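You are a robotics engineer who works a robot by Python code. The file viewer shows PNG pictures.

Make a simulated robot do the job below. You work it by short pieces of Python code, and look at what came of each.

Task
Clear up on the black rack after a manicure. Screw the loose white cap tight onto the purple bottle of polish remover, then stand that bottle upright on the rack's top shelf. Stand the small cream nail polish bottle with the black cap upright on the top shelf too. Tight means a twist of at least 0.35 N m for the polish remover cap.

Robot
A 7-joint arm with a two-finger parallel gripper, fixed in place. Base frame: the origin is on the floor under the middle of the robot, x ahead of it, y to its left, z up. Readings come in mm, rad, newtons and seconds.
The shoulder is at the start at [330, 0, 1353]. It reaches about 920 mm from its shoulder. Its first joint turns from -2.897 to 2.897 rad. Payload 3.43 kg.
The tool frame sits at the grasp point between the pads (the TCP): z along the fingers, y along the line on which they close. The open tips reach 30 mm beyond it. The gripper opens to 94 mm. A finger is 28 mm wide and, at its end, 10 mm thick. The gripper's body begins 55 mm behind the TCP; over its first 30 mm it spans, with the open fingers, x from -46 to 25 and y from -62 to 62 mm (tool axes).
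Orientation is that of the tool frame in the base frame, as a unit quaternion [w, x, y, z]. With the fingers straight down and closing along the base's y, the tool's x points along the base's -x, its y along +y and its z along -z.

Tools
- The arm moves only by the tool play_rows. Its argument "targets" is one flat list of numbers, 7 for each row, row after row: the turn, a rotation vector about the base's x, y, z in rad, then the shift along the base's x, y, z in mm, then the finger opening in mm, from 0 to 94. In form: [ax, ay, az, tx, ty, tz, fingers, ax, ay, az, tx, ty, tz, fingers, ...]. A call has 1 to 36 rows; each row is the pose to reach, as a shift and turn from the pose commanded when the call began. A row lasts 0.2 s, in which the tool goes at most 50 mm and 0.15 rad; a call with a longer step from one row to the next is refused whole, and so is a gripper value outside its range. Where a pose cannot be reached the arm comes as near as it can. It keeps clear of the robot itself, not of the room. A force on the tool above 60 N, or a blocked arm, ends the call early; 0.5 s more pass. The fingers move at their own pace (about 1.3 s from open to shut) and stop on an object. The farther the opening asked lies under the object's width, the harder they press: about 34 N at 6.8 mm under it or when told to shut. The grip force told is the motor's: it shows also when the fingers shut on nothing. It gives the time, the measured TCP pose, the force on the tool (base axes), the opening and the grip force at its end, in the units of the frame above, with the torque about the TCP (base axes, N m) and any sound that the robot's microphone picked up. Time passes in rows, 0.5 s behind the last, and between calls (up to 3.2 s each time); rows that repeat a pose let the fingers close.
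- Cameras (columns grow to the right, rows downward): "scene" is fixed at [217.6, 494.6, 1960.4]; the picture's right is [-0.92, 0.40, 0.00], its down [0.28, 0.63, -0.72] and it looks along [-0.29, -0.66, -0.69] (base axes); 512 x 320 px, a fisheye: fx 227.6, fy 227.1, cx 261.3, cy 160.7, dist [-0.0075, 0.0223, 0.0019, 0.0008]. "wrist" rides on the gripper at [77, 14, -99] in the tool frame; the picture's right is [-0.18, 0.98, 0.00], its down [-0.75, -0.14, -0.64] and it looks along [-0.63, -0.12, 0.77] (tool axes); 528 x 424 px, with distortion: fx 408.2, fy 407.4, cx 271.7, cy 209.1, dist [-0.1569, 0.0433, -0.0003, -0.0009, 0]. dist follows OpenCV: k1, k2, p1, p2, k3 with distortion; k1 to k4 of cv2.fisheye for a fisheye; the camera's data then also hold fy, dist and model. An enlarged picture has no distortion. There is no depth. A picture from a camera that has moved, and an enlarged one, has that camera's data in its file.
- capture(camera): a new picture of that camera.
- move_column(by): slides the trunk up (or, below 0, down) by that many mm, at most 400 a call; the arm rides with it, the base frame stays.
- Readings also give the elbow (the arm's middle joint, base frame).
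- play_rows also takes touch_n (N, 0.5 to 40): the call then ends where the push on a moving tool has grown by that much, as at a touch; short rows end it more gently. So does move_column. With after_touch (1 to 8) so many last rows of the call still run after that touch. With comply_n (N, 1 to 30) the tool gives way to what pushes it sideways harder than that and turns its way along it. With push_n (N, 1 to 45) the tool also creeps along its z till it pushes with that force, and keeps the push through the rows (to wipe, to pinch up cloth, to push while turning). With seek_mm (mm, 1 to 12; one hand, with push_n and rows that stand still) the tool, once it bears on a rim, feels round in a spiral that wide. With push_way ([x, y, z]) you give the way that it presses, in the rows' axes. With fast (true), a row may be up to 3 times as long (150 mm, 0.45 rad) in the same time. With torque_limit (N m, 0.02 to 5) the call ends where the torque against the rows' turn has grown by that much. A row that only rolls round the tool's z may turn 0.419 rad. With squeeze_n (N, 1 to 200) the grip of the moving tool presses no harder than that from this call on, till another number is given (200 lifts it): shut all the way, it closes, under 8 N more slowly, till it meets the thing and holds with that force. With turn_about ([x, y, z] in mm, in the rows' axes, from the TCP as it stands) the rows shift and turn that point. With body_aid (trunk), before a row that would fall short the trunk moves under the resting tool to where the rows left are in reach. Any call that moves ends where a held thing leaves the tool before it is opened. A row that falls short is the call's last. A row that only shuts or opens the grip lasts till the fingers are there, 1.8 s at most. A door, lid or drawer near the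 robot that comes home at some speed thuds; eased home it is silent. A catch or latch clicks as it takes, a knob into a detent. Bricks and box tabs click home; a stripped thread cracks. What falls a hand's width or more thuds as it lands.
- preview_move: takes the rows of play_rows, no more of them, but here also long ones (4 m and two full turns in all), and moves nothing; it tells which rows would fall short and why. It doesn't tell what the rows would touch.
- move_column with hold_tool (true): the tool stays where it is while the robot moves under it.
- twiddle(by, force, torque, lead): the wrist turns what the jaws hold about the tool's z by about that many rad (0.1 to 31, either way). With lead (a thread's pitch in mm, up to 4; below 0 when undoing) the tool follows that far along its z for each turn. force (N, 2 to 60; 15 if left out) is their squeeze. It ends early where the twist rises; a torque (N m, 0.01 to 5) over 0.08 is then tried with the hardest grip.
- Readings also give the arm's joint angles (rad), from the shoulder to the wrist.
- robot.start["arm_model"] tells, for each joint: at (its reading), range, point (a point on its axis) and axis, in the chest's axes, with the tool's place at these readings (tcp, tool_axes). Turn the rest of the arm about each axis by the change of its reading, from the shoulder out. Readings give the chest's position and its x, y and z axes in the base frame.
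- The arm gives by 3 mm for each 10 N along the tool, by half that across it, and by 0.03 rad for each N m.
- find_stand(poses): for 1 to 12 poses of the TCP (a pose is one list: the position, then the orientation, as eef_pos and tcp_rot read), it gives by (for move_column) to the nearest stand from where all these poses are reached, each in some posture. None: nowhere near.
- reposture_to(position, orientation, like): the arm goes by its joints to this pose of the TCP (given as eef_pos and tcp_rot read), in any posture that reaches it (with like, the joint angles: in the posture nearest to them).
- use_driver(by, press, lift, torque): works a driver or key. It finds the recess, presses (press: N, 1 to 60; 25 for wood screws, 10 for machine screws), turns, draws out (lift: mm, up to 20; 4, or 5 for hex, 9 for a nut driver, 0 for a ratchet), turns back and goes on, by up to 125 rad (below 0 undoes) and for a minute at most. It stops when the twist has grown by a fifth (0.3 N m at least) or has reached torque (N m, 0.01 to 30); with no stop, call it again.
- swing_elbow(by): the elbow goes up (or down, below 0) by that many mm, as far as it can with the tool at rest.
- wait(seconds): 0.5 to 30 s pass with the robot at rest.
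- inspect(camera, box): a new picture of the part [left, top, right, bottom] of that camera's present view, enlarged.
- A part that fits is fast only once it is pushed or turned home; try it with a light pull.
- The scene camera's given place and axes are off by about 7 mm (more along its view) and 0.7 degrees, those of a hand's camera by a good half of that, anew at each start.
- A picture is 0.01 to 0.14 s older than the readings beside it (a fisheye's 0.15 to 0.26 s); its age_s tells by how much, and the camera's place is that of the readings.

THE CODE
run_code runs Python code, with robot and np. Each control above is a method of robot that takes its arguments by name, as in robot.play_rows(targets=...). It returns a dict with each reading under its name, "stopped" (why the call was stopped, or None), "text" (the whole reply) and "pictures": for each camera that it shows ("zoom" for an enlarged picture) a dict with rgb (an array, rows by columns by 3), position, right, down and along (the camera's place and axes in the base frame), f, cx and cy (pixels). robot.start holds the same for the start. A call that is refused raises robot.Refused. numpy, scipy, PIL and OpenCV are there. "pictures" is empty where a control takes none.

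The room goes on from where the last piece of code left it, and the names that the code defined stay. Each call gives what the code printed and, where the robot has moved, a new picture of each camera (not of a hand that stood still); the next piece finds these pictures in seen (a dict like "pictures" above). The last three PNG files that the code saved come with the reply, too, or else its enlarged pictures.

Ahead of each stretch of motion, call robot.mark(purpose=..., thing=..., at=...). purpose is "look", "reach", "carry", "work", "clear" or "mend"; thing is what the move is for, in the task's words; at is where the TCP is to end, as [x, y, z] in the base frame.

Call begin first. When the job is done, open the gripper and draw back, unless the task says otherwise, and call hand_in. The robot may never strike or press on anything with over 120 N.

Request:
begin()

```text
The code runs in /workdir/runs/start0.
clock: 0.0
eef_pos: [643.0, -218.8, 1350.5]
tcp_rot: [-0.001, 0.0, 1.0, 0.0]
ft_force: [0.8, -0.3, 0.5]
wrist_torque: [-0.02, 0.02, -0.03]
grip_width: 94.1
finger_force: 0.0
joint angles: [1.531, 1.641, -0.937, 2.231, 2.049, -2.009, 0.831]
elbow: [377.3, -366.4, 1403.6]
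trunk travel left (down, up): [-548.0, 62.0]
chest position: [329.9, -0.2, 1351.8]
chest axes: [[1.0, 0.0, -0.0001], [0.0, 1.0, 0.0001], [0.0001, -0.0001, 1.0]]
at 0 s; pictures: scene, wrist
```

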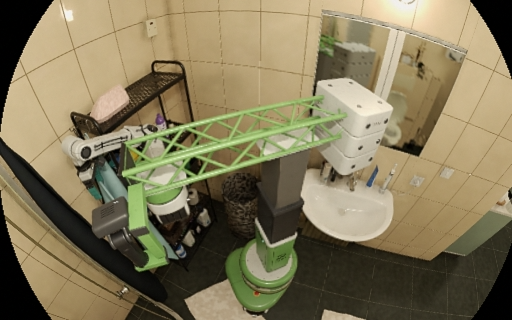

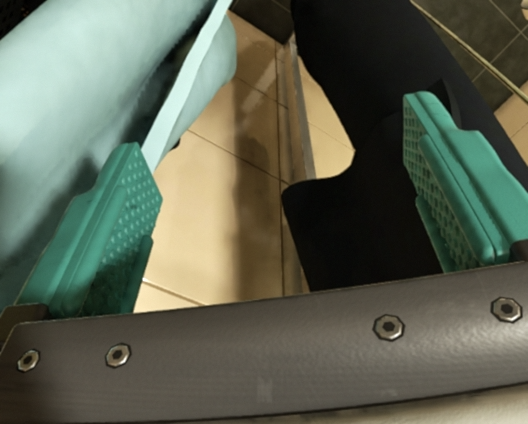

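```python
from PIL import Image
import json
print({k:v for k,v in robot.start.items() if k not in('pictures',)})
for k,p in robot.start['pictures'].items():
    print(k,{a:b for a,b in p.items() if a!='rgb'})
r=robot.inspect(camera='scene',box=[50,40,230,170])
print({a:b for a,b in r['pictures']['zoom'].items() if a!='rgb'}, r['pictures']['zoom']['rgb'].shape)
z1=r['pictures']['zoom']
r=robot.inspect(camera='scene',box=[70,90,250,280])
z2=r['pictures']['zoom']
r=robot.inspect(camera='scene',box=[120,100,200,170])
z3=r['pictures']['zoom']
```

```text
{'stopped': None, 'text': 'clock: 0.0\neef_pos: [643.0, -218.8, 1350.5]\ntcp_rot: [-0.001, 0.0, 1.0, 0.0]\nft_force: [0.8, -0.3, 0.5]\nwrist_torque: [-0.02, 0.02, -0.03]\ngrip_width: 94.1\nfinger_force: 0.0\njoint angles: [1.531, 1.641, -0.937, 2.231, 2.049, -2.009, 0.831]\nelbow: [377.3, -366.4, 1403.6]\ntrunk travel left (down, up): [-548.0, 62.0]\nchest position: [329.9, -0.2, 1351.8]\nchest axes: [[1.0, 0.0, -0.0001], [0.0, 1.0, 0.0001], [0.0001, -0.0001, 1.0]]', 'clock': 0.0, 'eef_pos': [643.0, -218.8, 1350.5], 'tcp_rot': [-0.001, 0.0, 1.0, 0.0], 'ft_force': [0.8, -0.3, 0.5], 'wrist_torque': [-0.02, 0.02, -0.03], 'grip_width': 94.1, 'finger_force': 0.0, 'joint angles': [1.531, 1.641, -0.937, 2.231, 2.049, -2.009, 0.831], 'elbow': [377.3, -366.4, 1403.6], 'trunk travel left (down, up)': [-548.0, 62.0], 'chest position': [329.9, -0.2, 1351.8], 'chest axes': [[1.0, 0.0, -0.0001], [0.0, 1.0, 0.0001], [0.0001, -0.0001, 1.0]], 'arm_model': {'at': [1.53065, 1.64009, -0.93759, 2.22983, 2.04832, -2.00905, 0.83025], 'range': [[-2.86234, 2.86234], [-1.15192, 2.16421], [-2.56563, 2.56563], [0.03491, 2.56563], [-2.86234, 2.86234], [-2.00713, 2.00713], [-3.00197, 3.00197]], 'point': [[-0.2, 0.1, 100.3], [-0.2, 0.1, 0.3], [4.3, -110.8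, 8.0], [44.8, -367.0, 48.2], [128.8, -324.5, 108.5], [313.1, -218.6, 203.4], [313.2, -218.6, 133.4]], 'axis': [[0.0001, -0.0001, -1.0], [-0.9992, -0.0401, -0.0001], [0.04, -0.9968, 0.0694], [-0.5936, 0.0322, 0.8041], [0.611, 0.6683, 0.4243], [0.738, -0.6748, 0.0002], [0.0001, -0.0002, -1.0]], 'slides': [False, False, False, False, False, False, False], 'tcp': [313.2, -218.6, -1.6], 'tool_axes': [[-1.0, 0.0002, -0.0001], [0.0002, 1.0, -0.0002], [0.0001, -0.0002, -1.0]]}}
scene {'position': array([ 217.6,  494.6, 1960.4]), 'right': array([-0.9157,  0.4018,  0.    ]), 'down': array([ 0.2776,  0.6327, -0.7229]), 'along': array([-0.2905, -0.662 , -0.691 ]), 'f': 227.6, 'cx': 261.3, 'cy': 160.7, 'fy': 227.1, 'dist': array([-0.0075,  0.0223,  0.0019,  0.0008]), 'model': 'fisheye', 'age_s': 0.179}
wrist {'position': array([ 566.8, -204.5, 1450.3]), 'right': array([ 1.834e-01,  9.831e-01, -7.000e-04]), 'down': array([ 0.7548, -0.1403,  0.6409]), 'along': array([ 0.6299, -0.1181, -0.7677]), 'f': 408.2, 'cx': 271.7, 'cy': 209.1, 'fy': 407.4, 'dist': array([-0.1569,  0.0433, -0.0003, -0.0009,  0.    ]), 'model': 'radial', 'age_s': 0.028}
{'position': array([ 217.6,  494.6, 1960.4]), 'right': array([-0.9157,  0.4018,  0.    ]), 'down': array([ 0.2776,  0.6327, -0.7229]), 'along': array([-0.2905, -0.662 , -0.691 ]), 'f': 376.0, 'cx': 564.0, 'cy': 406.5, 'age_s': 0.179} (512, 512, 3)
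at 0 s; pictures: 002_zoom.png, 003_zoom.png, 004_zoom.png
```

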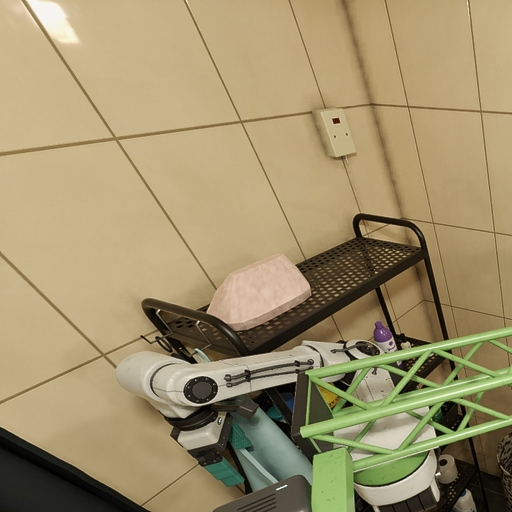

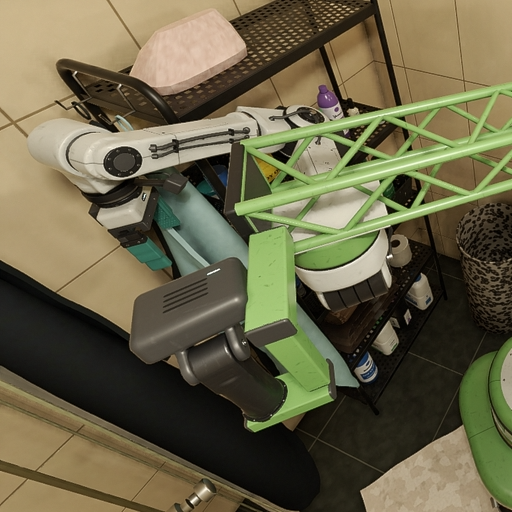

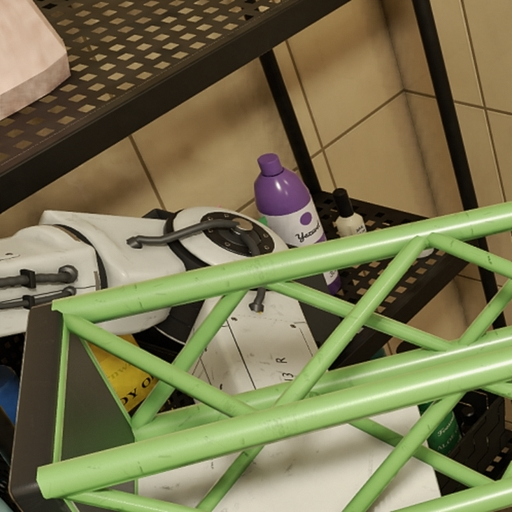

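```python
import cv2
from scipy.spatial.transform import Rotation as R
def ray(p,u,v):
    f=p['f']; fy=p.get('fy',f)
    K=np.array([[f,0,p['cx']],[0,fy,p['cy']],[0,0,1.]])
    pt=np.array([[[u,v]]],float)
    if p.get('model')=='fisheye': x,y=cv2.fisheye.undistortPoints(pt,K,np.array(p['dist']))[0,0]
    elif p.get('dist') is not None: x,y=cv2.undistortPointsIter(pt,K,np.array(p['dist']),None,None,(3,50,1e-9))[0,0]
    else: x,y=(u-p['cx'])/f,(v-p['cy'])/fy
    d=x*np.array(p['right'])+y*np.array(p['down'])+np.array(p['along'])
    return np.array(p['position'],float),d/np.linalg.norm(d)
def onz(p,u,v,z):
    o,d=ray(p,u,v); return o+d*(z-o[2])/d[2]
def proj(p,X):
    X=np.atleast_2d(np.array(X,float))-p['position']
    c=X@np.array([p['right'],p['down'],p['along']]).T
    f=p['f']; fy=p.get('fy',f)
    K=np.array([[f,0,p['cx']],[0,fy,p['cy']],[0,0,1.]])
    if p.get('model')=='fisheye': return cv2.fisheye.projectPoints(c[:,None,:],np.zeros(3),np.zeros(3),K,np.array(p['dist']))[0][:,0]
    return cv2.projectPoints(c,np.zeros(3),np.zeros(3),K,np.array(p.get('dist',np.zeros(5)),float))[0][:,0]
def tri(*rays):
    A=np.zeros((3,3));b=np.zeros(3)
    for o,d in rays:
        M=np.eye(3)-np.outer(d,d);A+=M;b+=M@o
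    X=np.linalg.solve(A,b)
    return X,[np.linalg.norm(np.cross(X-o,d)) for o,d in rays]
def save(p,name,s=2):
    im=Image.fromarray(np.asarray(p['rgb']).astype(np.uint8)); im=im.resize((im.width*s,im.height*s),Image.LANCZOS); im.save(name)
np.set_printoptions(precision=3,suppress=True)
z4=robot.inspect(camera='scene',box=[145,105,185,145])['pictures']['zoom']
z5=robot.inspect(camera='scene',box=[150,190,240,280])['pictures']['zoom']
z6=robot.inspect(camera='scene',box=[65,50,195,150])['pictures']['zoom']
save(z4,'a.png');save(z5,'b.png');save(z6,'c.png')
```

```text
at 0 s; pictures: a.png, b.png, c.png
```

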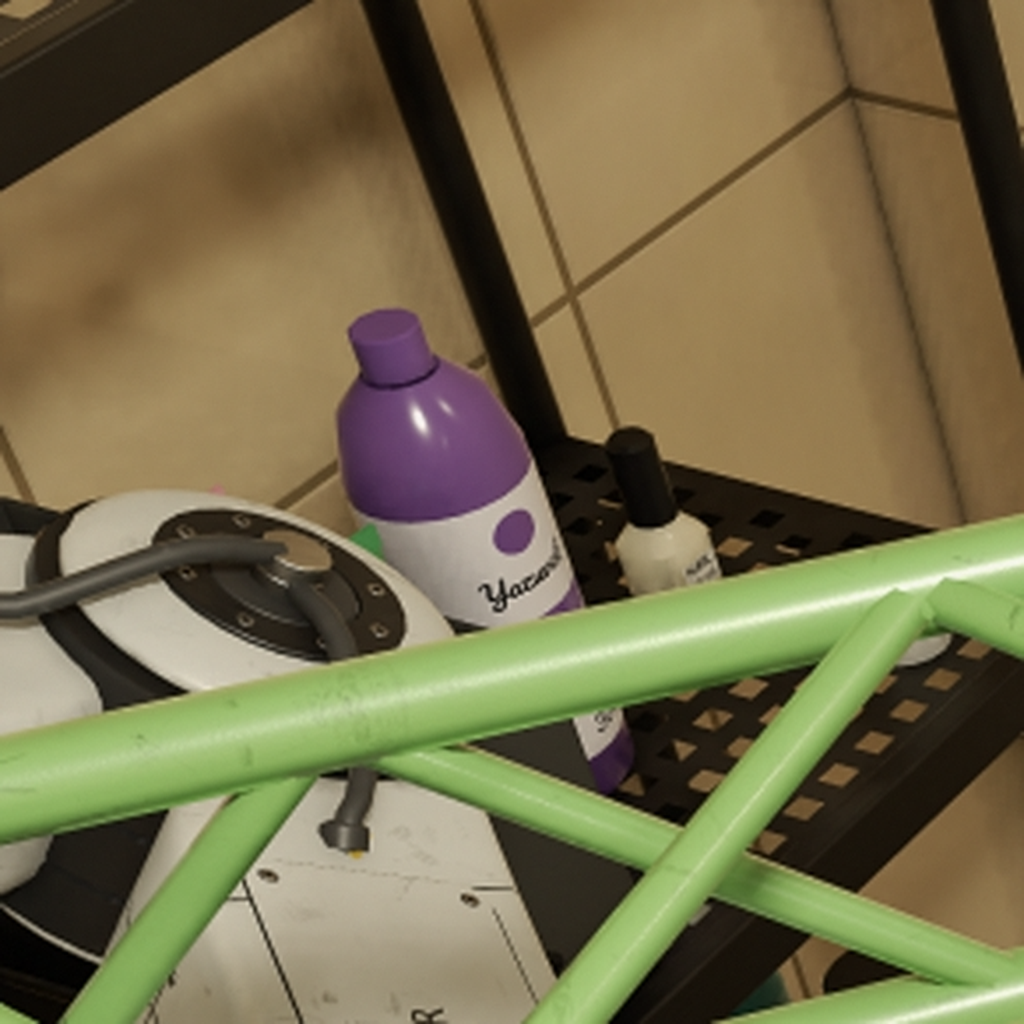

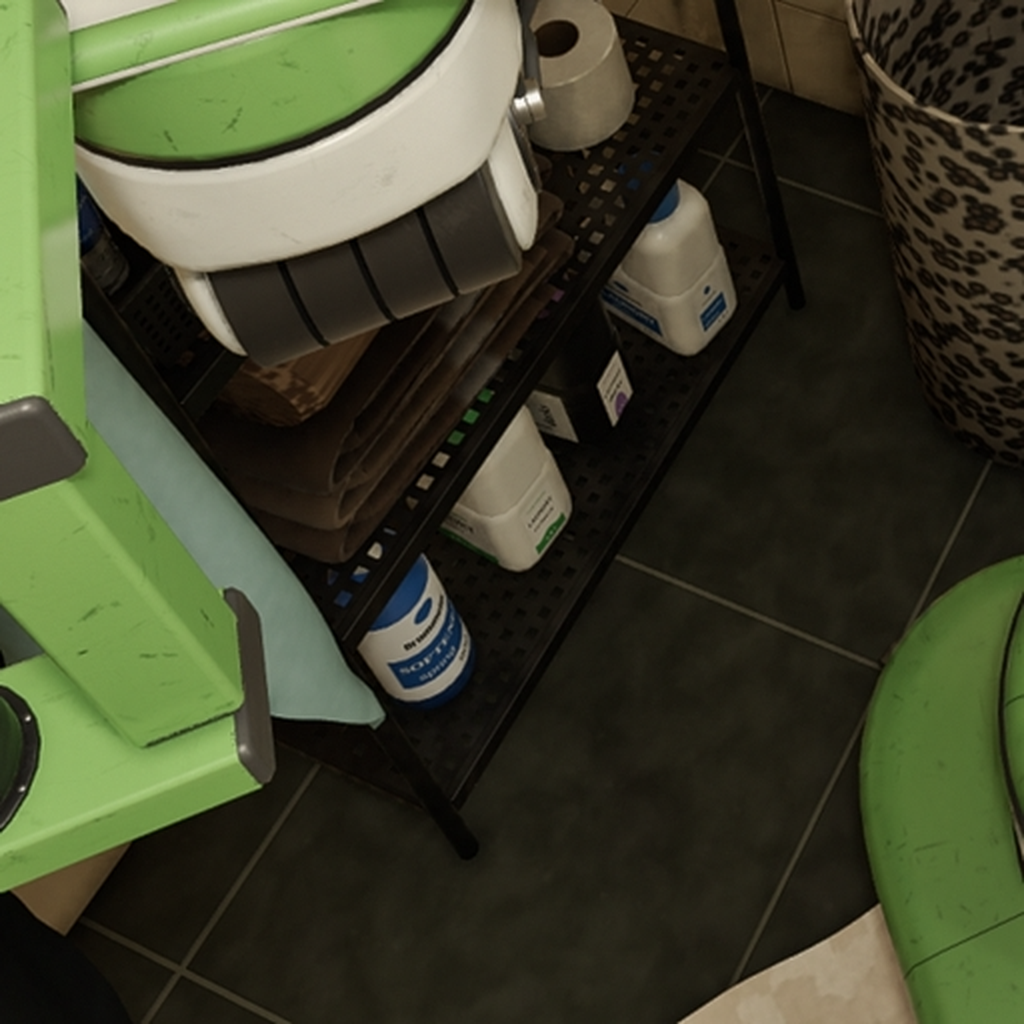

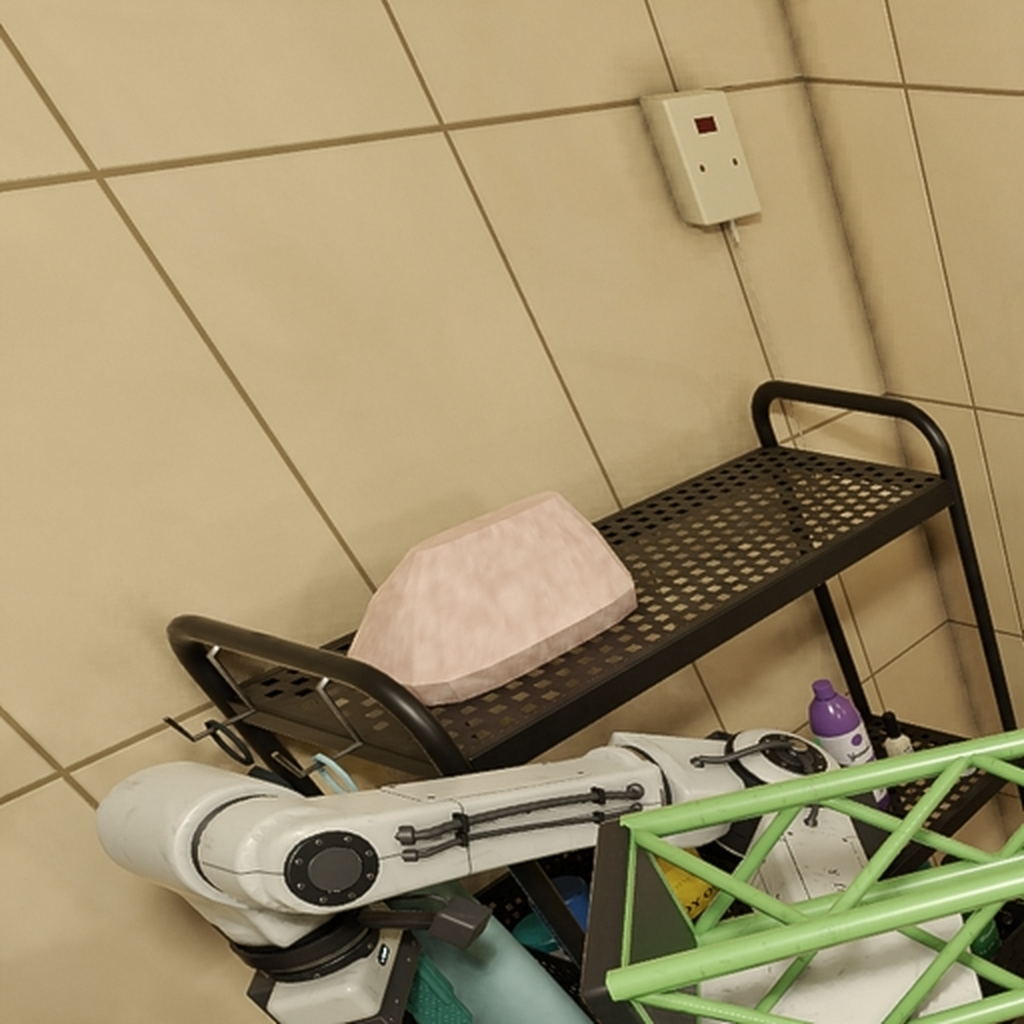

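```python
A=onz(z5,468/2,853/2,0);B=onz(z5,797/2,305/2,0)
print(A,B,np.linalg.norm(A-B),np.degrees(np.arctan2(*(B-A)[[1,0]])))
def vert(p,u,v,xy):
    o,d=ray(p,u,v); t=(np.array(xy[:2])-o[:2])@d[:2]/(d[:2]@d[:2]); X=o+t*d; return X
print('FL top',vert(z6,462/2,765/2,A),'FR top',vert(z6,950/2,478/2,B))
print('FR mid',vert(z6,1010/2,742/2,B))
for z in (1400,1450,1500):
    print(z,[onz(z6,u/2,v/2,z) for u,v in[(462,765),(950,478),(770,445),(236,700)]])
# floor tiles
print(onz(z5,622/2,558/2,0),onz(z5,880/2,666/2,0),onz(z5,988/2,463/2,0),onz(z5,735/2,980/2,0),onz(z5,178/2,970/2,0))
print('wall base',onz(z5,67/2,935/2,0),onz(z5,130/2,843/2,0),onz(z5,770/2,88/2,0),onz(z5,860/2,115/2,0))
```

```text
[ 572.032 -331.232    0.   ] [ 157.754 -745.119    0.   ] 585.6016293153806 -135.02703305228667
FL top [ 553.21  -338.811 1512.   ] FR top [ 139.98  -744.005 1515.029]
FR mid [ 148.446 -744.6   1168.107]
1400 [array([ 637.038, -546.98 , 1400.   ]), array([  119.933, -1063.909,  1400.   ]), array([  344.267, -1300.148,  1400.   ]), array([ 860.149, -765.306, 1400.   ])]
1450 [array([ 599.615, -454.048, 1450.   ]), array([ 128.647, -924.856, 1450.   ]), array([  332.965, -1140.017,  1450.   ]), array([ 802.82 , -652.894, 1450.   ])]
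1500 [array([ 562.191, -361.116, 1500.   ]), array([ 137.361, -785.803, 1500.   ]), array([ 321.664, -979.886, 1500.   ]), array([ 745.49 , -540.483, 1500.   ])]
[ 390.37  -542.703    0.   ] [ 188.264 -340.448    0.   ] [  27.571 -491.044    0.   ] [ 379.082 -137.877    0.   ] [ 814.365 -337.117    0.   ]
wall base [ 900.71  -404.266    0.   ] [ 847.087 -460.867    0.   ] [  109.858 -1039.051     0.   ] [  23.131 -958.585    0.   ]
at 0 s; pictures: none, as the robot has not moved
```

```python
s2=np.sqrt(.5)
M=np.array([[-s2,-s2,0],[s2,-s2,0],[0,0,1.]])  # base->rack (u right, v depth, z)
toR=lambda X:np.array(X,float)@M.T
toB=lambda X:np.array(X,float)@M
am=robot.start['arm_model']
q0=np.array(am['at']);PT=np.array(am['point']);AX=np.array(am['axis']);AX/=np.linalg.norm(AX,axis=1)[:,None]
RG=np.array(am['range'])
def fk(q,zc):
    Rm=np.eye(3);t=np.zeros(3);pts=[];Ts=[]
    c=np.array([329.9,-0.2,zc])
    for i in range(7):
        pts.append(Rm@PT[i]+t+c)
        Ri=R.from_rotvec(AX[i]*(q[i]-q0[i])).as_matrix()
        t=t+Rm@(PT[i]-Ri@PT[i]);Rm=Rm@Ri;Ts.append((Rm,t+c))
    return Rm@np.array(am['tcp'])+t+c,Rm@np.array(am['tool_axes']).T,np.array(pts)
p,Rt,pts=fk(q0,1351.8);print(toR(p),toR(pts))
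p,Rt,pts=fk(np.zeros(7),0);print(p,Rt,pts)
for z in (1150,1160,1170):
    print(z,'bottle base edge',toR(onz(z4,620/2,785/2,z)),'cap',toR(onz(z4,920/2,662/2,z)),'BR corner',toR(onz(z4,560/2,437/2,z)),'front edge',toR(onz(z4,1000/2,680/2,z)))
w0=robot.start['pictures']['wrist'];sc=robot.start['pictures']['scene']
def onv(p,u,v,V):
    o,d=ray(p,u,v);o=toR(o);d=toR(d);return o+d*(V-o[1])/d[1]
def onu(p,u,v,U):
    o,d=ray(p,u,v);o=toR(o);d=toR(d);return o+d*(U-o[0])/d[0]
print('glass at wall',onv(w0,305,150,923),onv(w0,295,50,923))
print('cam',toR(sc['position']))
for V in (720,750,780): print(onv(z4,385/2,325/2,V),onv(z4,630/2,437/2,V))
z7=robot.inspect(camera='scene',box=[0,130,190,320])['pictures']['zoom']
z8=robot.inspect(camera='scene',box=[200,70,420,290])['pictures']['zoom']
save(z7,'a.png');save(z8,'b.png');save(sc,'c.png',3)
```

```text
[-300.025  609.455 1350.2  ] [[-233.062  233.204 1452.1  ]
 [-233.062  233.204 1352.1  ]
 [-157.826  314.804 1359.8  ]
 [  -5.303  524.603 1400.   ]
 [ -94.752  553.947 1460.3  ]
 [-299.955  609.385 1555.2  ]
 [-300.025  609.455 1485.2  ]]
[ 329.781  -64.805 -904.694] [[-1.  0.  0.]
 [ 0.  1. -0.]
 [-0. -0. -1.]] [[ 329.7     -0.1    100.3  ]
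 [ 329.7     -0.12     0.3  ]
 [ 329.696   -0.08  -110.958]
 [ 367.229   -0.151 -370.739]
 [ 329.719   -0.155 -476.054]
 [ 329.714  -64.749 -699.694]
 [ 329.79   -64.817 -769.694]]
1150 bottle base edge [ 260.192  712.403 1150.   ] cap [ 357.334  659.207 1150.   ] BR corner [ 429.203  876.001 1150.   ] front edge [ 358.634  626.26  1150.   ]
1160 bottle base edge [ 250.767  701.195 1160.   ] cap [ 346.71   648.656 1160.   ] BR corner [ 417.693  862.775 1160.   ] front edge [ 347.994  616.115 1160.   ]
1170 bottle base edge [ 241.342  689.988 1170.   ] cap [ 336.086  638.105 1170.   ] BR corner [ 406.183  849.548 1170.   ] front edge [ 337.354  605.971 1170.   ]
glass at wall [-610.428  923.     617.269] [-624.362  923.    -145.095]
cam [-503.601 -195.869 1960.4  ]
[ 244.881  720.    1337.314] [ 321.108  720.    1251.35 ]
[ 269.398  750.    1316.904] [ 348.122  750.    1228.124]
[ 293.916  780.    1296.495] [ 375.136  780.    1204.899]
at 0 s; pictures: a.png, b.png, c.png
```

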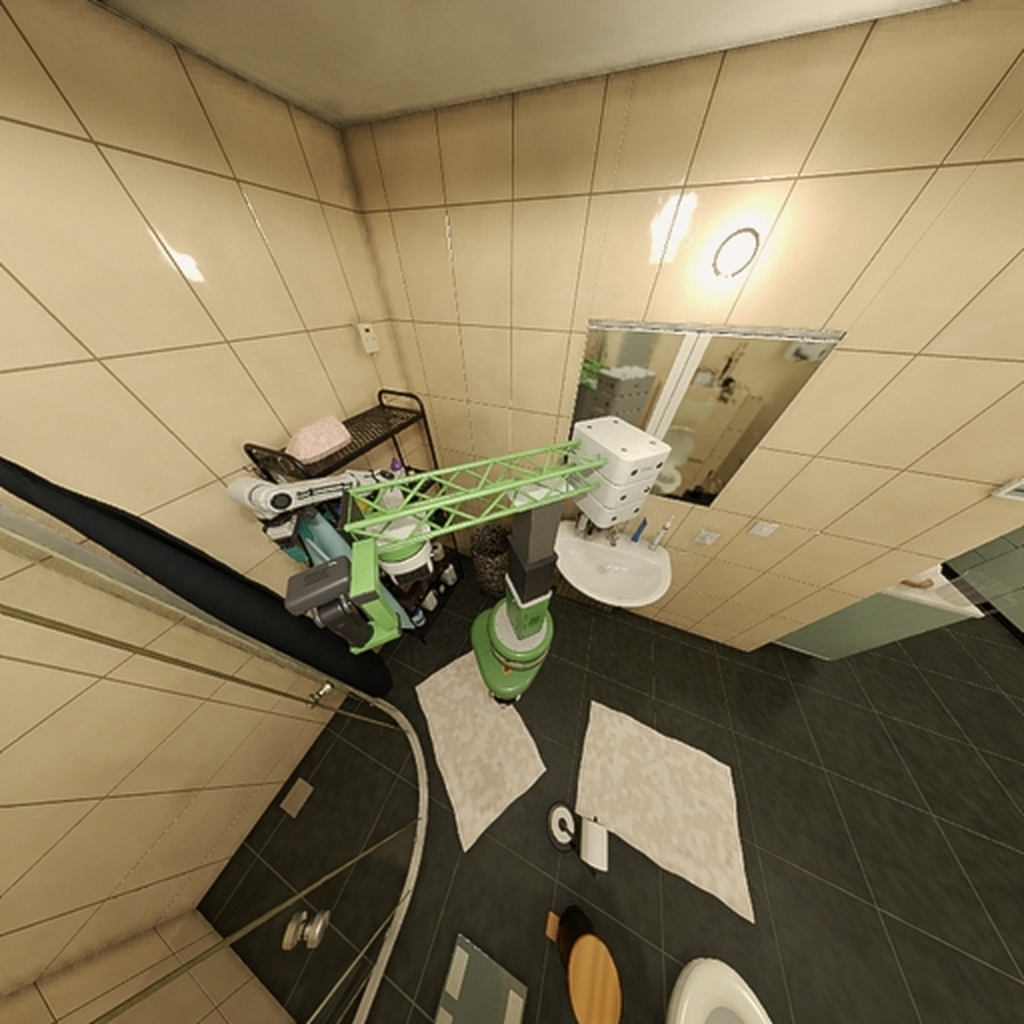

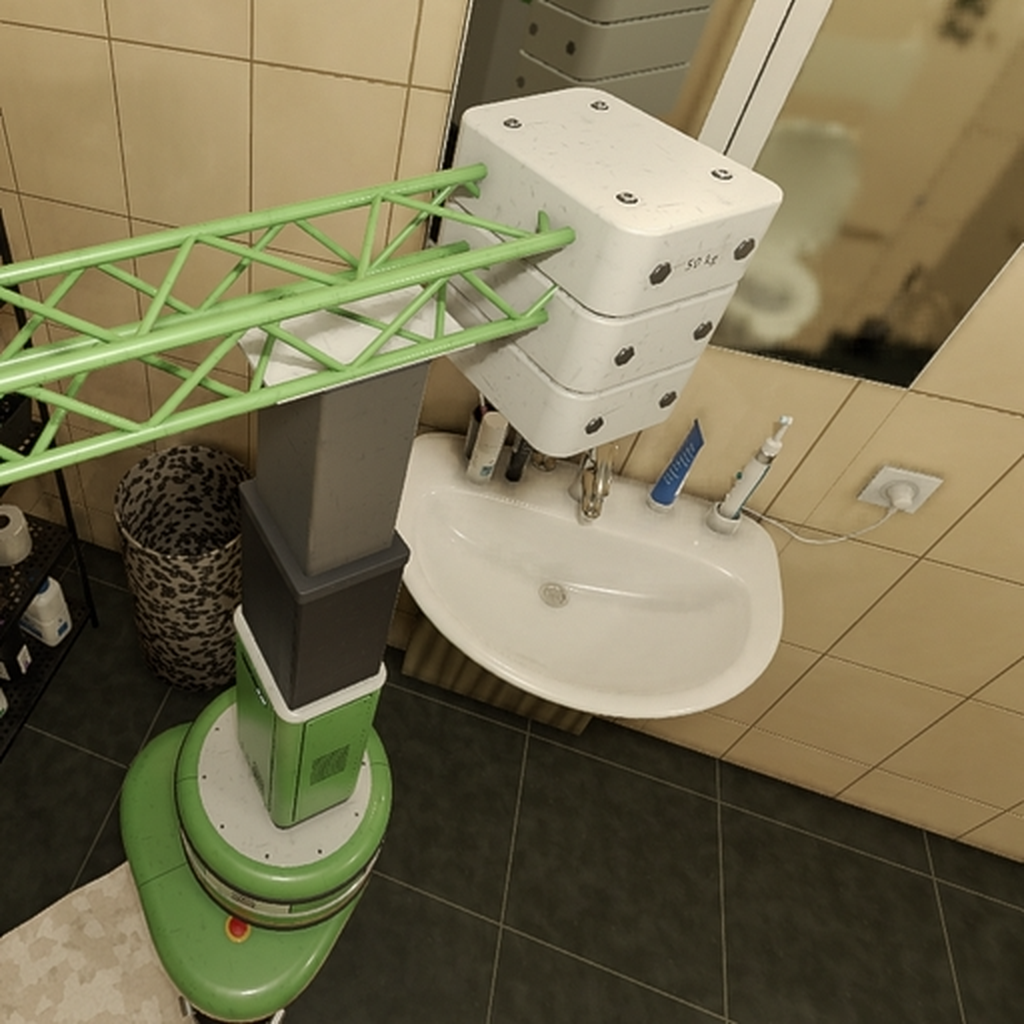

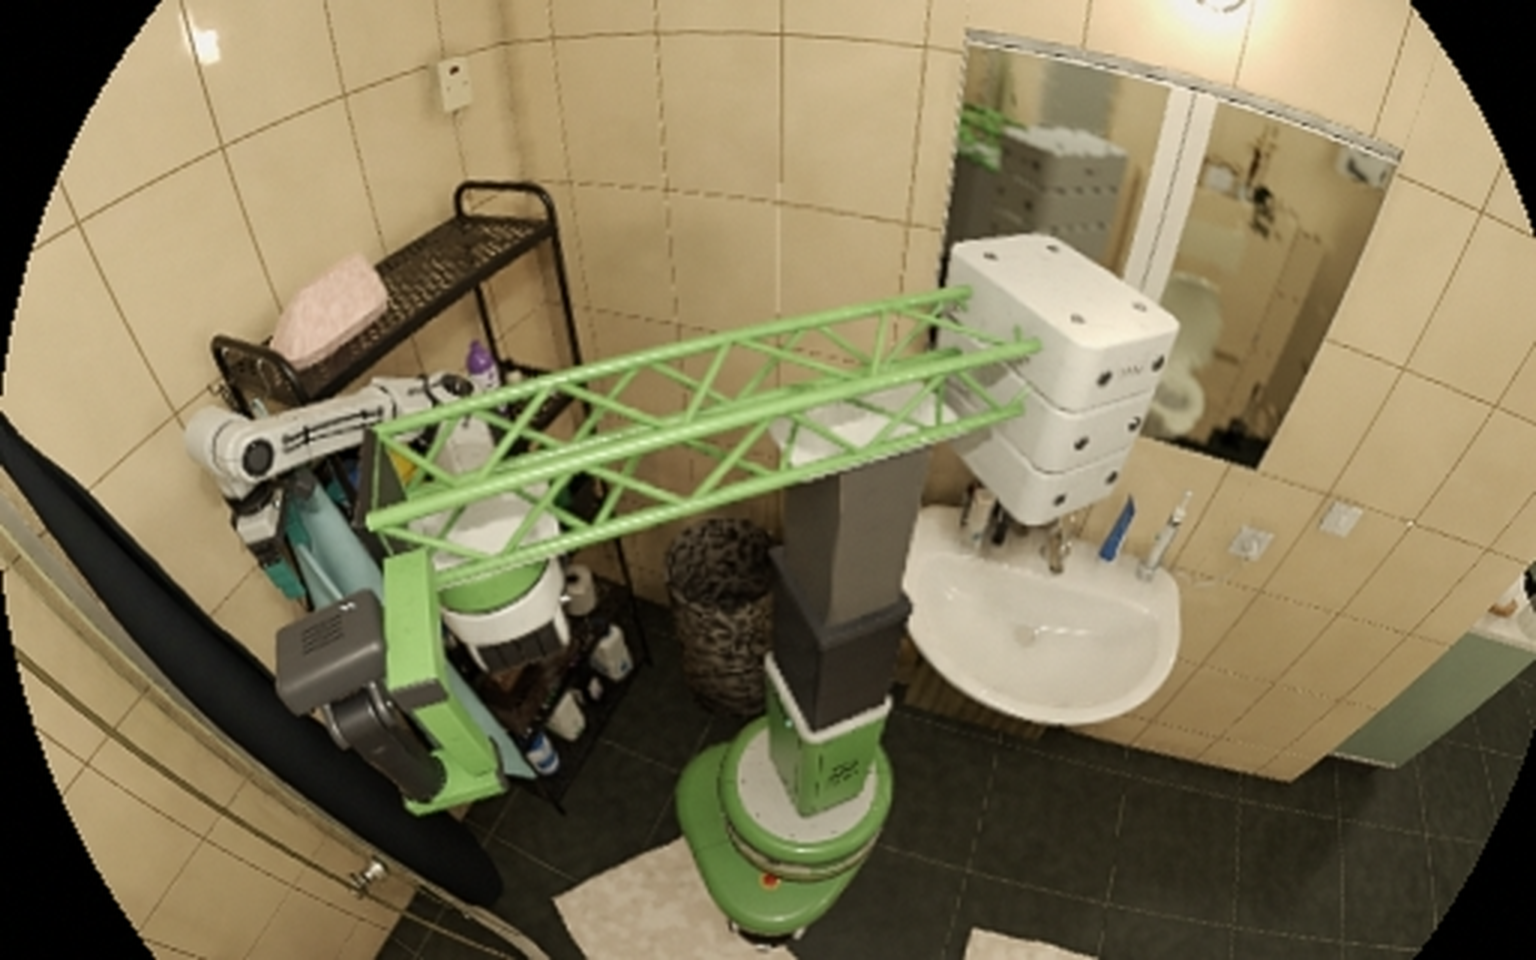

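```python
from PIL import ImageDraw
def overlay(p,name,segs=(),circs=(),s=2,gain=1.0):
    a=np.asarray(p['rgb']).astype(float); a=255*(a/255)**(1/gain)
    im=Image.fromarray(a.astype(np.uint8)); im=im.resize((im.width*s,im.height*s),Image.LANCZOS); d=ImageDraw.Draw(im)
    for a,b in segs:
        P=(proj(p,np.linspace(a,b,12))+.5)*s; d.line([tuple(x) for x in P],fill=(255,0,0),width=1)
    for c,r in circs:
        P=(proj(p,c)[0]+.5)*s; rr=r*p['f']/((np.array(c)-p['position'])@p['along'])*s
        d.ellipse([P[0]-rr,P[1]-rr,P[0]+rr,P[1]+rr],outline=(0,0,255)); d.ellipse([P[0]-2,P[1]-2,P[0]+2,P[1]+2],fill=(255,0,0))
    im.save(name)
p,Rt,pts=fk(q0,1351.8)
U0,U1,V0,V1=-165,420,638,905
segs=[]
for z in (1505,1155):
    c=[toB([U0,V0,z]),toB([U1,V0,z]),toB([U1,V1,z]),toB([U0,V1,z])]
    segs+=[(c[i],c[(i+1)%4]) for i in range(4)]
segs+=[(toB([u,v,0]),toB([u,v,1505])) for u in(U0,U1) for v in (V0,V1)]
circs=[(pts[1],60),(pts[3],50),(pts[4],40),(pts[5],45),(pts[6],45),(p,10),(p+Rt@[77,14,-99],20),(p+Rt@[0,52,30],5),(p+Rt@[0,-52,30],5)]
overlay(z2,'a.png',segs,circs);overlay(z6,'b.png',segs,circs)
z9=robot.inspect(camera='scene',box=[60,110,150,200])['pictures']['zoom'];overlay(z9,'c.png',gain=1.4)
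```

```text
at 0 s; pictures: a.png, b.png, c.png
```

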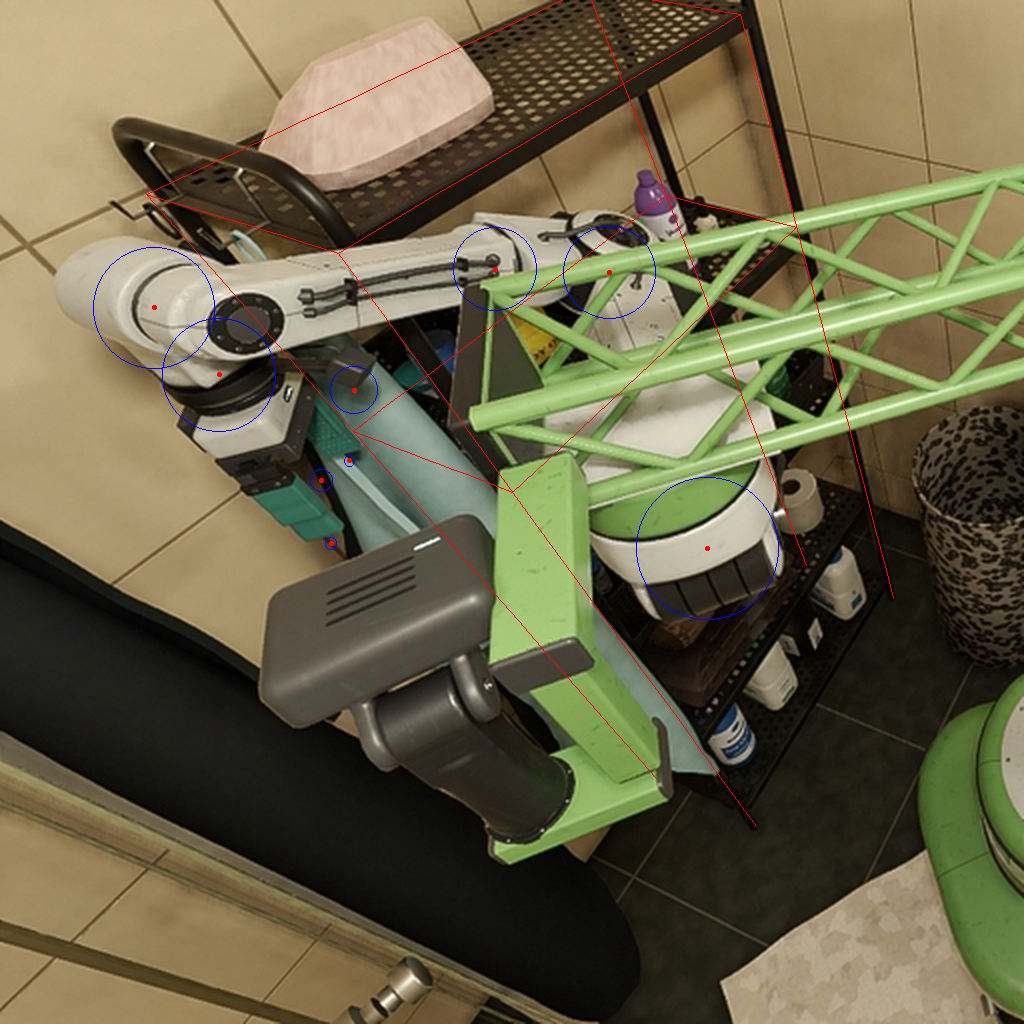

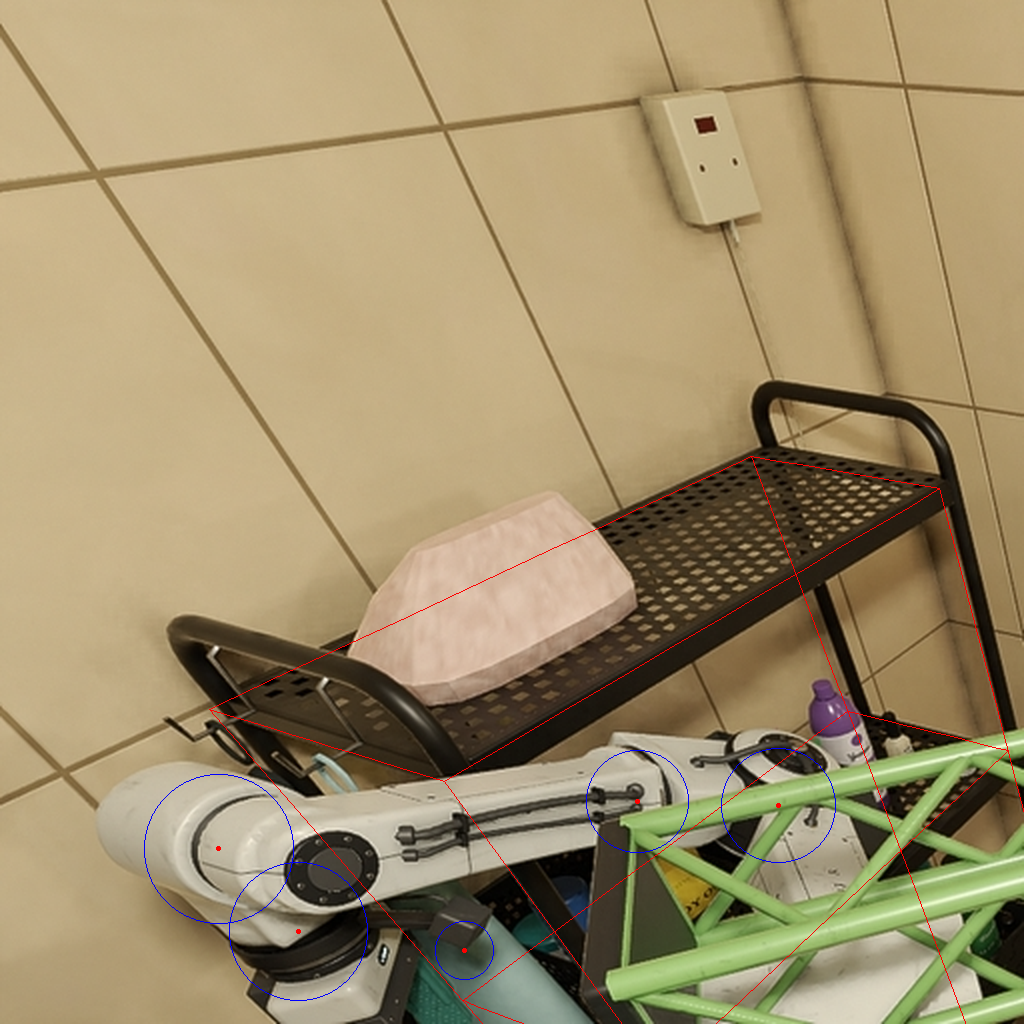

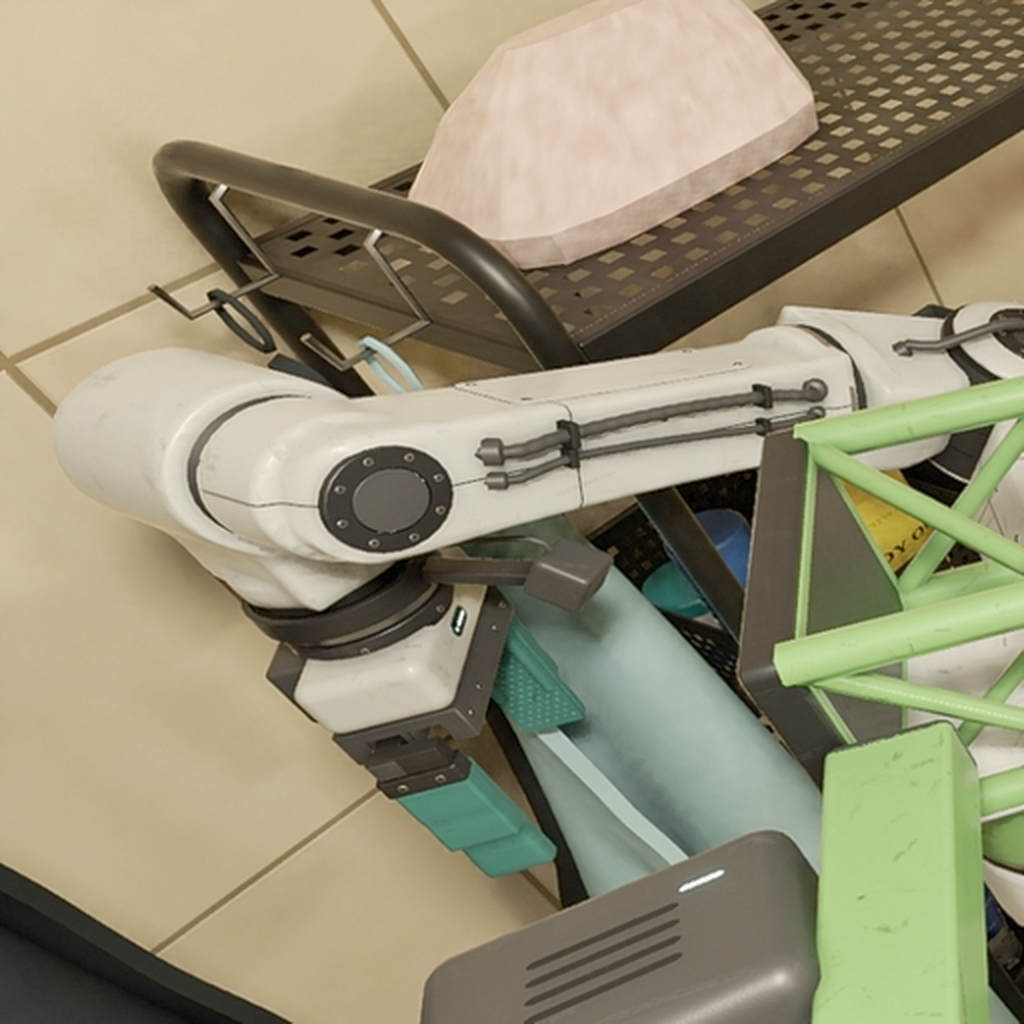

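```python
from scipy.optimize import least_squares, minimize
def ori(yaw,pitch,roll=0):
    y,t=np.radians([yaw,pitch])
    z=np.array([np.sin(y)*np.cos(t),np.cos(y)*np.cos(t),-np.sin(t)])
    x=np.array([np.sin(y)*np.sin(t),np.cos(y)*np.sin(t),np.cos(t)])
    Rm=np.array([x,np.cross(z,x),z]).T
    return M.T@Rm@R.from_rotvec([0,0,np.radians(roll)]).as_matrix()
def rod(a,t):
    K=np.array([[0,-a[2],a[1]],[a[2],0,-a[0]],[-a[1],a[0],0]]);return np.eye(3)+np.sin(t)*K+(1-np.cos(t))*K@K
TA=np.array(am['tool_axes']).T;TC=np.array(am['tcp'])
def fk2(q,zc):
    Rm=np.eye(3);t=np.zeros(3);pts=[];axs=[]
    c=np.array([329.9,-0.2,zc])
    for i in range(7):
        pts.append(Rm@PT[i]+t+c);axs.append(Rm@AX[i])
        Ri=rod(AX[i],q[i]-q0[i]);t=t+Rm@(PT[i]-Ri@PT[i]);Rm=Rm@Ri
    return Rm@TC+t+c,Rm@TA,np.array(pts),np.array(axs)
def ik(P,Rd,q,zc,n=40,qref=None,k=0.0):
    q=np.array(q,float)
    for it in range(n):
        p,Rt,pts,axs=fk2(q,zc)
        e=np.r_[(P-p)/300,R.from_matrix(Rd@Rt.T).as_rotvec()]
        if np.linalg.norm(e)<1e-5 and (qref is None or it>3): break
        J=np.vstack([np.cross(axs,p-pts).T/300,axs.T])
        free=np.ones(7)
        for _ in range(3):
            Jf=J*free;Ji=Jf.T@np.linalg.inv(Jf@Jf.T+1e-4*np.eye(6));dq=Ji@e
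            if qref is not None and it<3: dq+=free*((np.eye(7)-Ji@Jf)@(k*(qref-q)))
            bad=((q+dq<RG[:,0])&(q<=RG[:,0]+1e-6))|((q+dq>RG[:,1])&(q>=RG[:,1]-1e-6))
            if not (bad&(free>0)).any(): break
            free[bad]=0
        dq*=min(1,0.3/max(1e-9,abs(dq).max()));q=np.clip(q+dq,RG[:,0],RG[:,1])
    return q,np.linalg.norm(e)
def spheres(q,zc,w=94):
    p,Rt,pts,axs=fk2(q,zc);S=[]
    for a in np.linspace(.3,1,5): S.append((pts[1]+a*(pts[3]-pts[1]),65,'upper'))
    wo=pts[4]+axs[4]*((pts[5]-pts[4])@axs[4])
    for a in np.linspace(0,1,6): S.append((pts[4]+a*(wo-pts[4]),45,'fore'))
    S.append((pts[5],55,'wrist'));S.append((pts[5]+(pts[5]-wo)*.4,50,'wrist'));S.append((pts[6],48,'fl'))
    for y in(-38,0,38): S.append((p+Rt@[-8,y,-88],42,'body'))
    S.append((p+Rt@[85,15,-108],25,'cam'))
    for sg in(-1,1):
        for z in(-40,-12,16): S.append((p+Rt@[0,sg*(w/2+6),z],15,'fing'))
    return toR(np.array([s[0] for s in S])),np.array([s[1] for s in S]),[s[2] for s in S]
def boxd(P,lo,hi):
    d=np.maximum(np.array(lo)-P,P-np.array(hi));return np.linalg.norm(np.maximum(d,0),axis=1)+np.minimum(d.max(1),0)
ENV={'rack':([-180,622,0],[440,920,1600]),'towel':([-250,650,600],[-170,900,1520]),'shower':([-900,300,0],[-500,920,2000]),'wall':([650,-900,0],[900,920,2400])}
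def clear(q,zc,env=None,w=94):
    env=env or ENV;C,r,nm=spheres(q,zc,w);out={}
    for k,(lo,hi) in env.items():
        d=boxd(C,lo,hi)-r;i=d.argmin();out[k]=(round(d[i]),nm[i])
    d=boxd(toB(C),[-170,-75,0],[10,75,zc+300])-r;i=d.argmin();out['col']=(round(d[i]),nm[i])
    return out
print('column',[onz(z8,u/2,v/2,0) for u,v in[(120,800),(392,780)]],[onz(z8,u/2,v/2,1500) for u,v in[(240,335),(280,400),(460,335)]])
rng=np.random.default_rng(0)
P=toB([300,560,1290]);Rd=ori(10,15)
sol=[]
for i in range(150):
    q,e=ik(P,Rd,rng.uniform(RG[:,0],RG[:,1]),1352,80)
    if e<1e-3: sol.append(q)
sol.sort(key=lambda q:np.linalg.norm(q-q0))
for q in sol[:25]: print(q,toR(fk2(q,1352)[2][3]).round(),clear(q,1352))
```

```text
column [array([ 227.598, -275.909,    0.   ]), array([-382.362,  -57.964,    0.   ])] [array([  -0.089,  -37.024, 1500.   ]), array([   2.99 ,   57.405, 1500.   ]), array([-186.924,   44.958, 1500.   ])]
[ 2.112  0.724 -0.104  1.913  1.047 -1.522  2.732] [  32.  303. 1099.] {'rack': (23, 'fing'), 'towel': (322, 'upper'), 'shower': (284, 'upper'), 'wall': (280, 'fing'), 'col': (174, 'upper')}
[ 2.02   0.727  0.015  1.909  1.007 -1.581  2.698] [  26.  323. 1100.] {'rack': (23, 'fing'), 'towel': (308, 'upper'), 'shower': (282, 'upper'), 'wall': (280, 'fing'), 'col': (191, 'upper')}
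[ 2.263  0.736 -0.301  1.919  1.109 -1.421  2.783] [  40.  270. 1101.] {'rack': (23, 'fing'), 'towel': (340, 'upper'), 'shower': (288, 'upper'), 'wall': (280, 'fing'), 'col': (145, 'upper')}
[ 1.859  0.752  0.225  1.9    0.928 -1.683  2.631] [  17.  360. 1106.] {'rack': (23, 'fing'), 'towel': (279, 'upper'), 'shower': (278, 'upper'), 'wall': (280, 'fing'), 'col': (216, 'upper')}
[ 1.853  0.754  0.233  1.899  0.925 -1.687  2.628] [  17.  361. 1107.] {'rack': (23, 'fing'), 'towel': (278, 'upper'), 'shower': (278, 'upper'), 'wall': (280, 'fing'), 'col': (216, 'upper')}
[ 2.457  0.786 -0.561  1.926  1.188 -1.273  2.846] [  52.  224. 1113.] {'rack': (23, 'fing'), 'towel': (355, 'upper'), 'shower': (294, 'upper'), 'wall': (280, 'fing'), 'col': (99, 'upper')}
[ 1.691  0.811  0.452  1.886  0.823 -1.794  2.539] [   7.  401. 1121.] {'rack': (23, 'fing'), 'towel': (241, 'upper'), 'shower': (274, 'upper'), 'wall': (280, 'fing'), 'col': (237, 'upper')}
[ 2.538  0.822 -0.673  1.928  1.223 -1.201  2.873] [  58.  204. 1121.] {'rack': (23, 'fing'), 'towel': (361, 'upper'), 'shower': (297, 'upper'), 'wall': (280, 'fing'), 'col': (79, 'upper')}
[ 1.599  0.863  0.583  1.875  0.746 -1.86   2.472] [   1.  426. 1135.] {'rack': (23, 'fing'), 'towel': (217, 'upper'), 'shower': (272, 'upper'), 'wall': (280, 'fing'), 'col': (246, 'upper')}
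[ 2.64   0.886 -0.824  1.931  1.272 -1.092  2.91 ] [  66.  175. 1137.] {'rack': (23, 'fing'), 'towel': (370, 'upper'), 'shower': (301, 'upper'), 'wall': (280, 'fing'), 'col': (51, 'upper')}
[ 1.519  0.926  0.706  1.861  0.658 -1.921  2.395] [  -5.  450. 1152.] {'rack': (23, 'fing'), 'towel': (194, 'upper'), 'shower': (270, 'upper'), 'wall': (280, 'fing'), 'col': (253, 'upper')}
[ 2.67   0.909 -0.87   1.932  1.288 -1.056  2.922] [  68.  166. 1143.] {'rack': (23, 'fing'), 'towel': (373, 'upper'), 'shower': (303, 'upper'), 'wall': (280, 'fing'), 'col': (43, 'upper')}
[ 2.672  0.911 -0.873  1.932  1.289 -1.054  2.922] [  69.  165. 1144.] {'rack': (23, 'fing'), 'towel': (373, 'upper'), 'shower': (303, 'upper'), 'wall': (280, 'fing'), 'col': (42, 'upper')}
[ 2.761  1.003 -1.024  1.935  1.343 -0.923  2.96 ] [  77.  135. 1169.] {'rack': (23, 'fing'), 'towel': (382, 'upper'), 'shower': (308, 'upper'), 'wall': (280, 'fing'), 'col': (16, 'upper')}
[ 1.415  1.051  0.889  1.832  0.49  -2.005  2.245] [ -13.  486. 1189.] {'rack': (23, 'fing'), 'towel': (162, 'upper'), 'shower': (268, 'upper'), 'wall': (280, 'fing'), 'col': (263, 'upper')}
[ 2.845  1.14  -1.194  1.938  1.414 -0.749  3.002] [  86.  103. 1210.] {'rack': (23, 'fing'), 'towel': (392, 'upper'), 'shower': (313, 'upper'), 'wall': (280, 'fing'), 'col': (-6, 'upper')}
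[ 1.302  1.677  1.537  1.651 -0.385 -1.988  1.48 ] [ -18.  535. 1393.] {'rack': (22, 'upper'), 'towel': (125, 'upper'), 'shower': (266, 'upper'), 'wall': (280, 'fing'), 'col': (275, 'upper')}
[ 1.321  1.768  1.638  1.627 -0.506 -1.937  1.382] [ -15.  528. 1422.] {'rack': (23, 'fing'), 'towel': (132, 'upper'), 'shower': (267, 'upper'), 'wall': (280, 'fing'), 'col': (273, 'upper')}
[ 1.333  1.813  1.692  1.616 -0.566 -1.907  1.335] [ -13.  522. 1437.] {'rack': (23, 'fing'), 'towel': (137, 'upper'), 'shower': (268, 'upper'), 'wall': (280, 'fing'), 'col': (271, 'upper')}
[ 1.333  1.813  1.692  1.616 -0.566 -1.907  1.335] [ -13.  522. 1437.] {'rack': (23, 'fing'), 'towel': (137, 'upper'), 'shower': (268, 'upper'), 'wall': (280, 'fing'), 'col': (271, 'upper')}
[ 1.339  1.831  1.713  1.612 -0.589 -1.894  1.317] [ -12.  520. 1443.] {'rack': (23, 'fing'), 'towel': (139, 'upper'), 'shower': (268, 'upper'), 'wall': (280, 'fing'), 'col': (270, 'upper')}
[ 1.382  1.938  1.853  1.588 -0.728 -1.81   1.214] [  -7.  503. 1476.] {'rack': (23, 'fing'), 'towel': (155, 'upper'), 'shower': (270, 'upper'), 'wall': (280, 'fing'), 'col': (265, 'upper')}
[ 1.409  1.989  1.927  1.578 -0.793 -1.765  1.168] [  -3.  492. 1491.] {'rack': (23, 'fing'), 'towel': (165, 'upper'), 'shower': (271, 'upper'), 'wall': (280, 'fing'), 'col': (262, 'upper')}
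[ 1.426  2.015  1.967  1.573 -0.827 -1.739  1.145] [  -1.  486. 1499.] {'rack': (23, 'fing'), 'towel': (170, 'upper'), 'shower': (271, 'upper'), 'wall': (280, 'fing'), 'col': (260, 'upper')}
[ 1.488  2.098  2.108  1.558 -0.935 -1.652  1.076] [   5.  465. 1522.] {'rack': (23, 'fing'), 'towel': (190, 'upper'), 'shower': (273, 'upper'), 'wall': (280, 'fing'), 'col': (254, 'upper')}
at 0 s; pictures: none, as the robot has not moved
```

```python
ENV2={'top':([-180,622,1475],[440,920,1520]),'mid':([-180,622,1115],[440,920,1160]),'low':([-180,622,0],[440,920,1115]),'postR':([408,622,0],[440,650,1600]),'postL':([-180,622,0],[-145,650,1600]),'stuff':([-180,640,1160],[150,920,1320])}
def mn(c):
    k=min(c,key=lambda k:c[k][0]);return k,c[k]
def swivel(q,zc):
    p,Rt,pts,axs=fk2(q,zc);S,E,W=toR(pts[[1,3,5]]);a=(W-S)/np.linalg.norm(W-S)
    dn=np.array([0,0,-1.]);dn-=a*(a@dn);dn/=np.linalg.norm(dn);lf=np.cross(a,dn)
    if lf@np.cross([0,0,1],a)<0: lf=-lf
    return np.degrees(np.arctan2((E-S)@lf,(E-S)@dn))
def family(P,Rd,zc,n=60,neg=True):
    out=[]
    for i in range(n):
        qi=np.array([rng.uniform(1.2,2.8),rng.uniform(.6,1.8),rng.uniform(-1.5,1.5),1.7,rng.uniform(-2.5,2.5),-1 if neg else 1,rng.uniform(-3,3)])
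        q,e=ik(P,Rd,qi,zc,50)
        if e<1e-3 and (q[5]<0)==neg and q[1]>0 and mn(clear(q,zc,ENV2,40))[1][0]>10: out.append((swivel(q,zc),q))
    return sorted(out,key=lambda s:s[0])
for roll in(0,):
  for neg in (True,False):
    for yaw in(-45,-30,-15,0,15,30,45,60):
        f=family(toB([250,730,1335]),ori(yaw,0,roll),1400,50,neg)
        if neg: f=[s for s in f if s[1][6]>0]
        print(roll,neg,yaw,len(f),*( [round(f[0][0]),f[0][1].round(2),round(f[-1][0]),f[-1][1].round(2)] if f else []))
```

```text
0 True -45 0
0 True -30 24 -144 [ 2.11  1.78 -2.25  0.71 -2.41 -1.31  1.32] 157 [ 1.69  1.83  2.57  0.66 -1.05 -1.78  1.26]
0 True -15 32 -132 [ 2.29  1.84 -2.11  1.08 -2.36 -0.88  1.16] 156 [ 1.6   1.98  2.56  1.05 -1.   -1.64  1.08]
0 True 0 25 -126 [ 2.39  1.85 -2.05  1.31 -2.07 -0.56  0.84] 158 [ 1.52  2.09  2.57  1.33 -0.87 -1.48  0.94]
0 True 15 0
0 True 30 0
0 True 45 0
0 True 60 0
0 False -45 0
0 False -30 35 -117 [ 2.24  1.69 -2.25  1.04  0.73  1.17 -2.12] 141 [ 1.58  1.83  2.56  1.1   2.04  1.89 -2.27]
0 False -15 41 -75 [ 2.43  1.36 -1.63  1.24 -0.02  0.67 -1.78] 143 [ 1.48  1.95  2.56  1.43  2.19  1.76 -2.39]
0 False 0 29 -86 [ 2.54  1.45 -1.71  1.68  0.98  0.14 -2.68] 54 [ 1.18  1.1   1.31  1.39 -2.61  1.68 -1.43]
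0 False 15 0
0 False 30 0
0 False 45 0
0 False 60 0
at 0 s; pictures: none, as the robot has not moved
```

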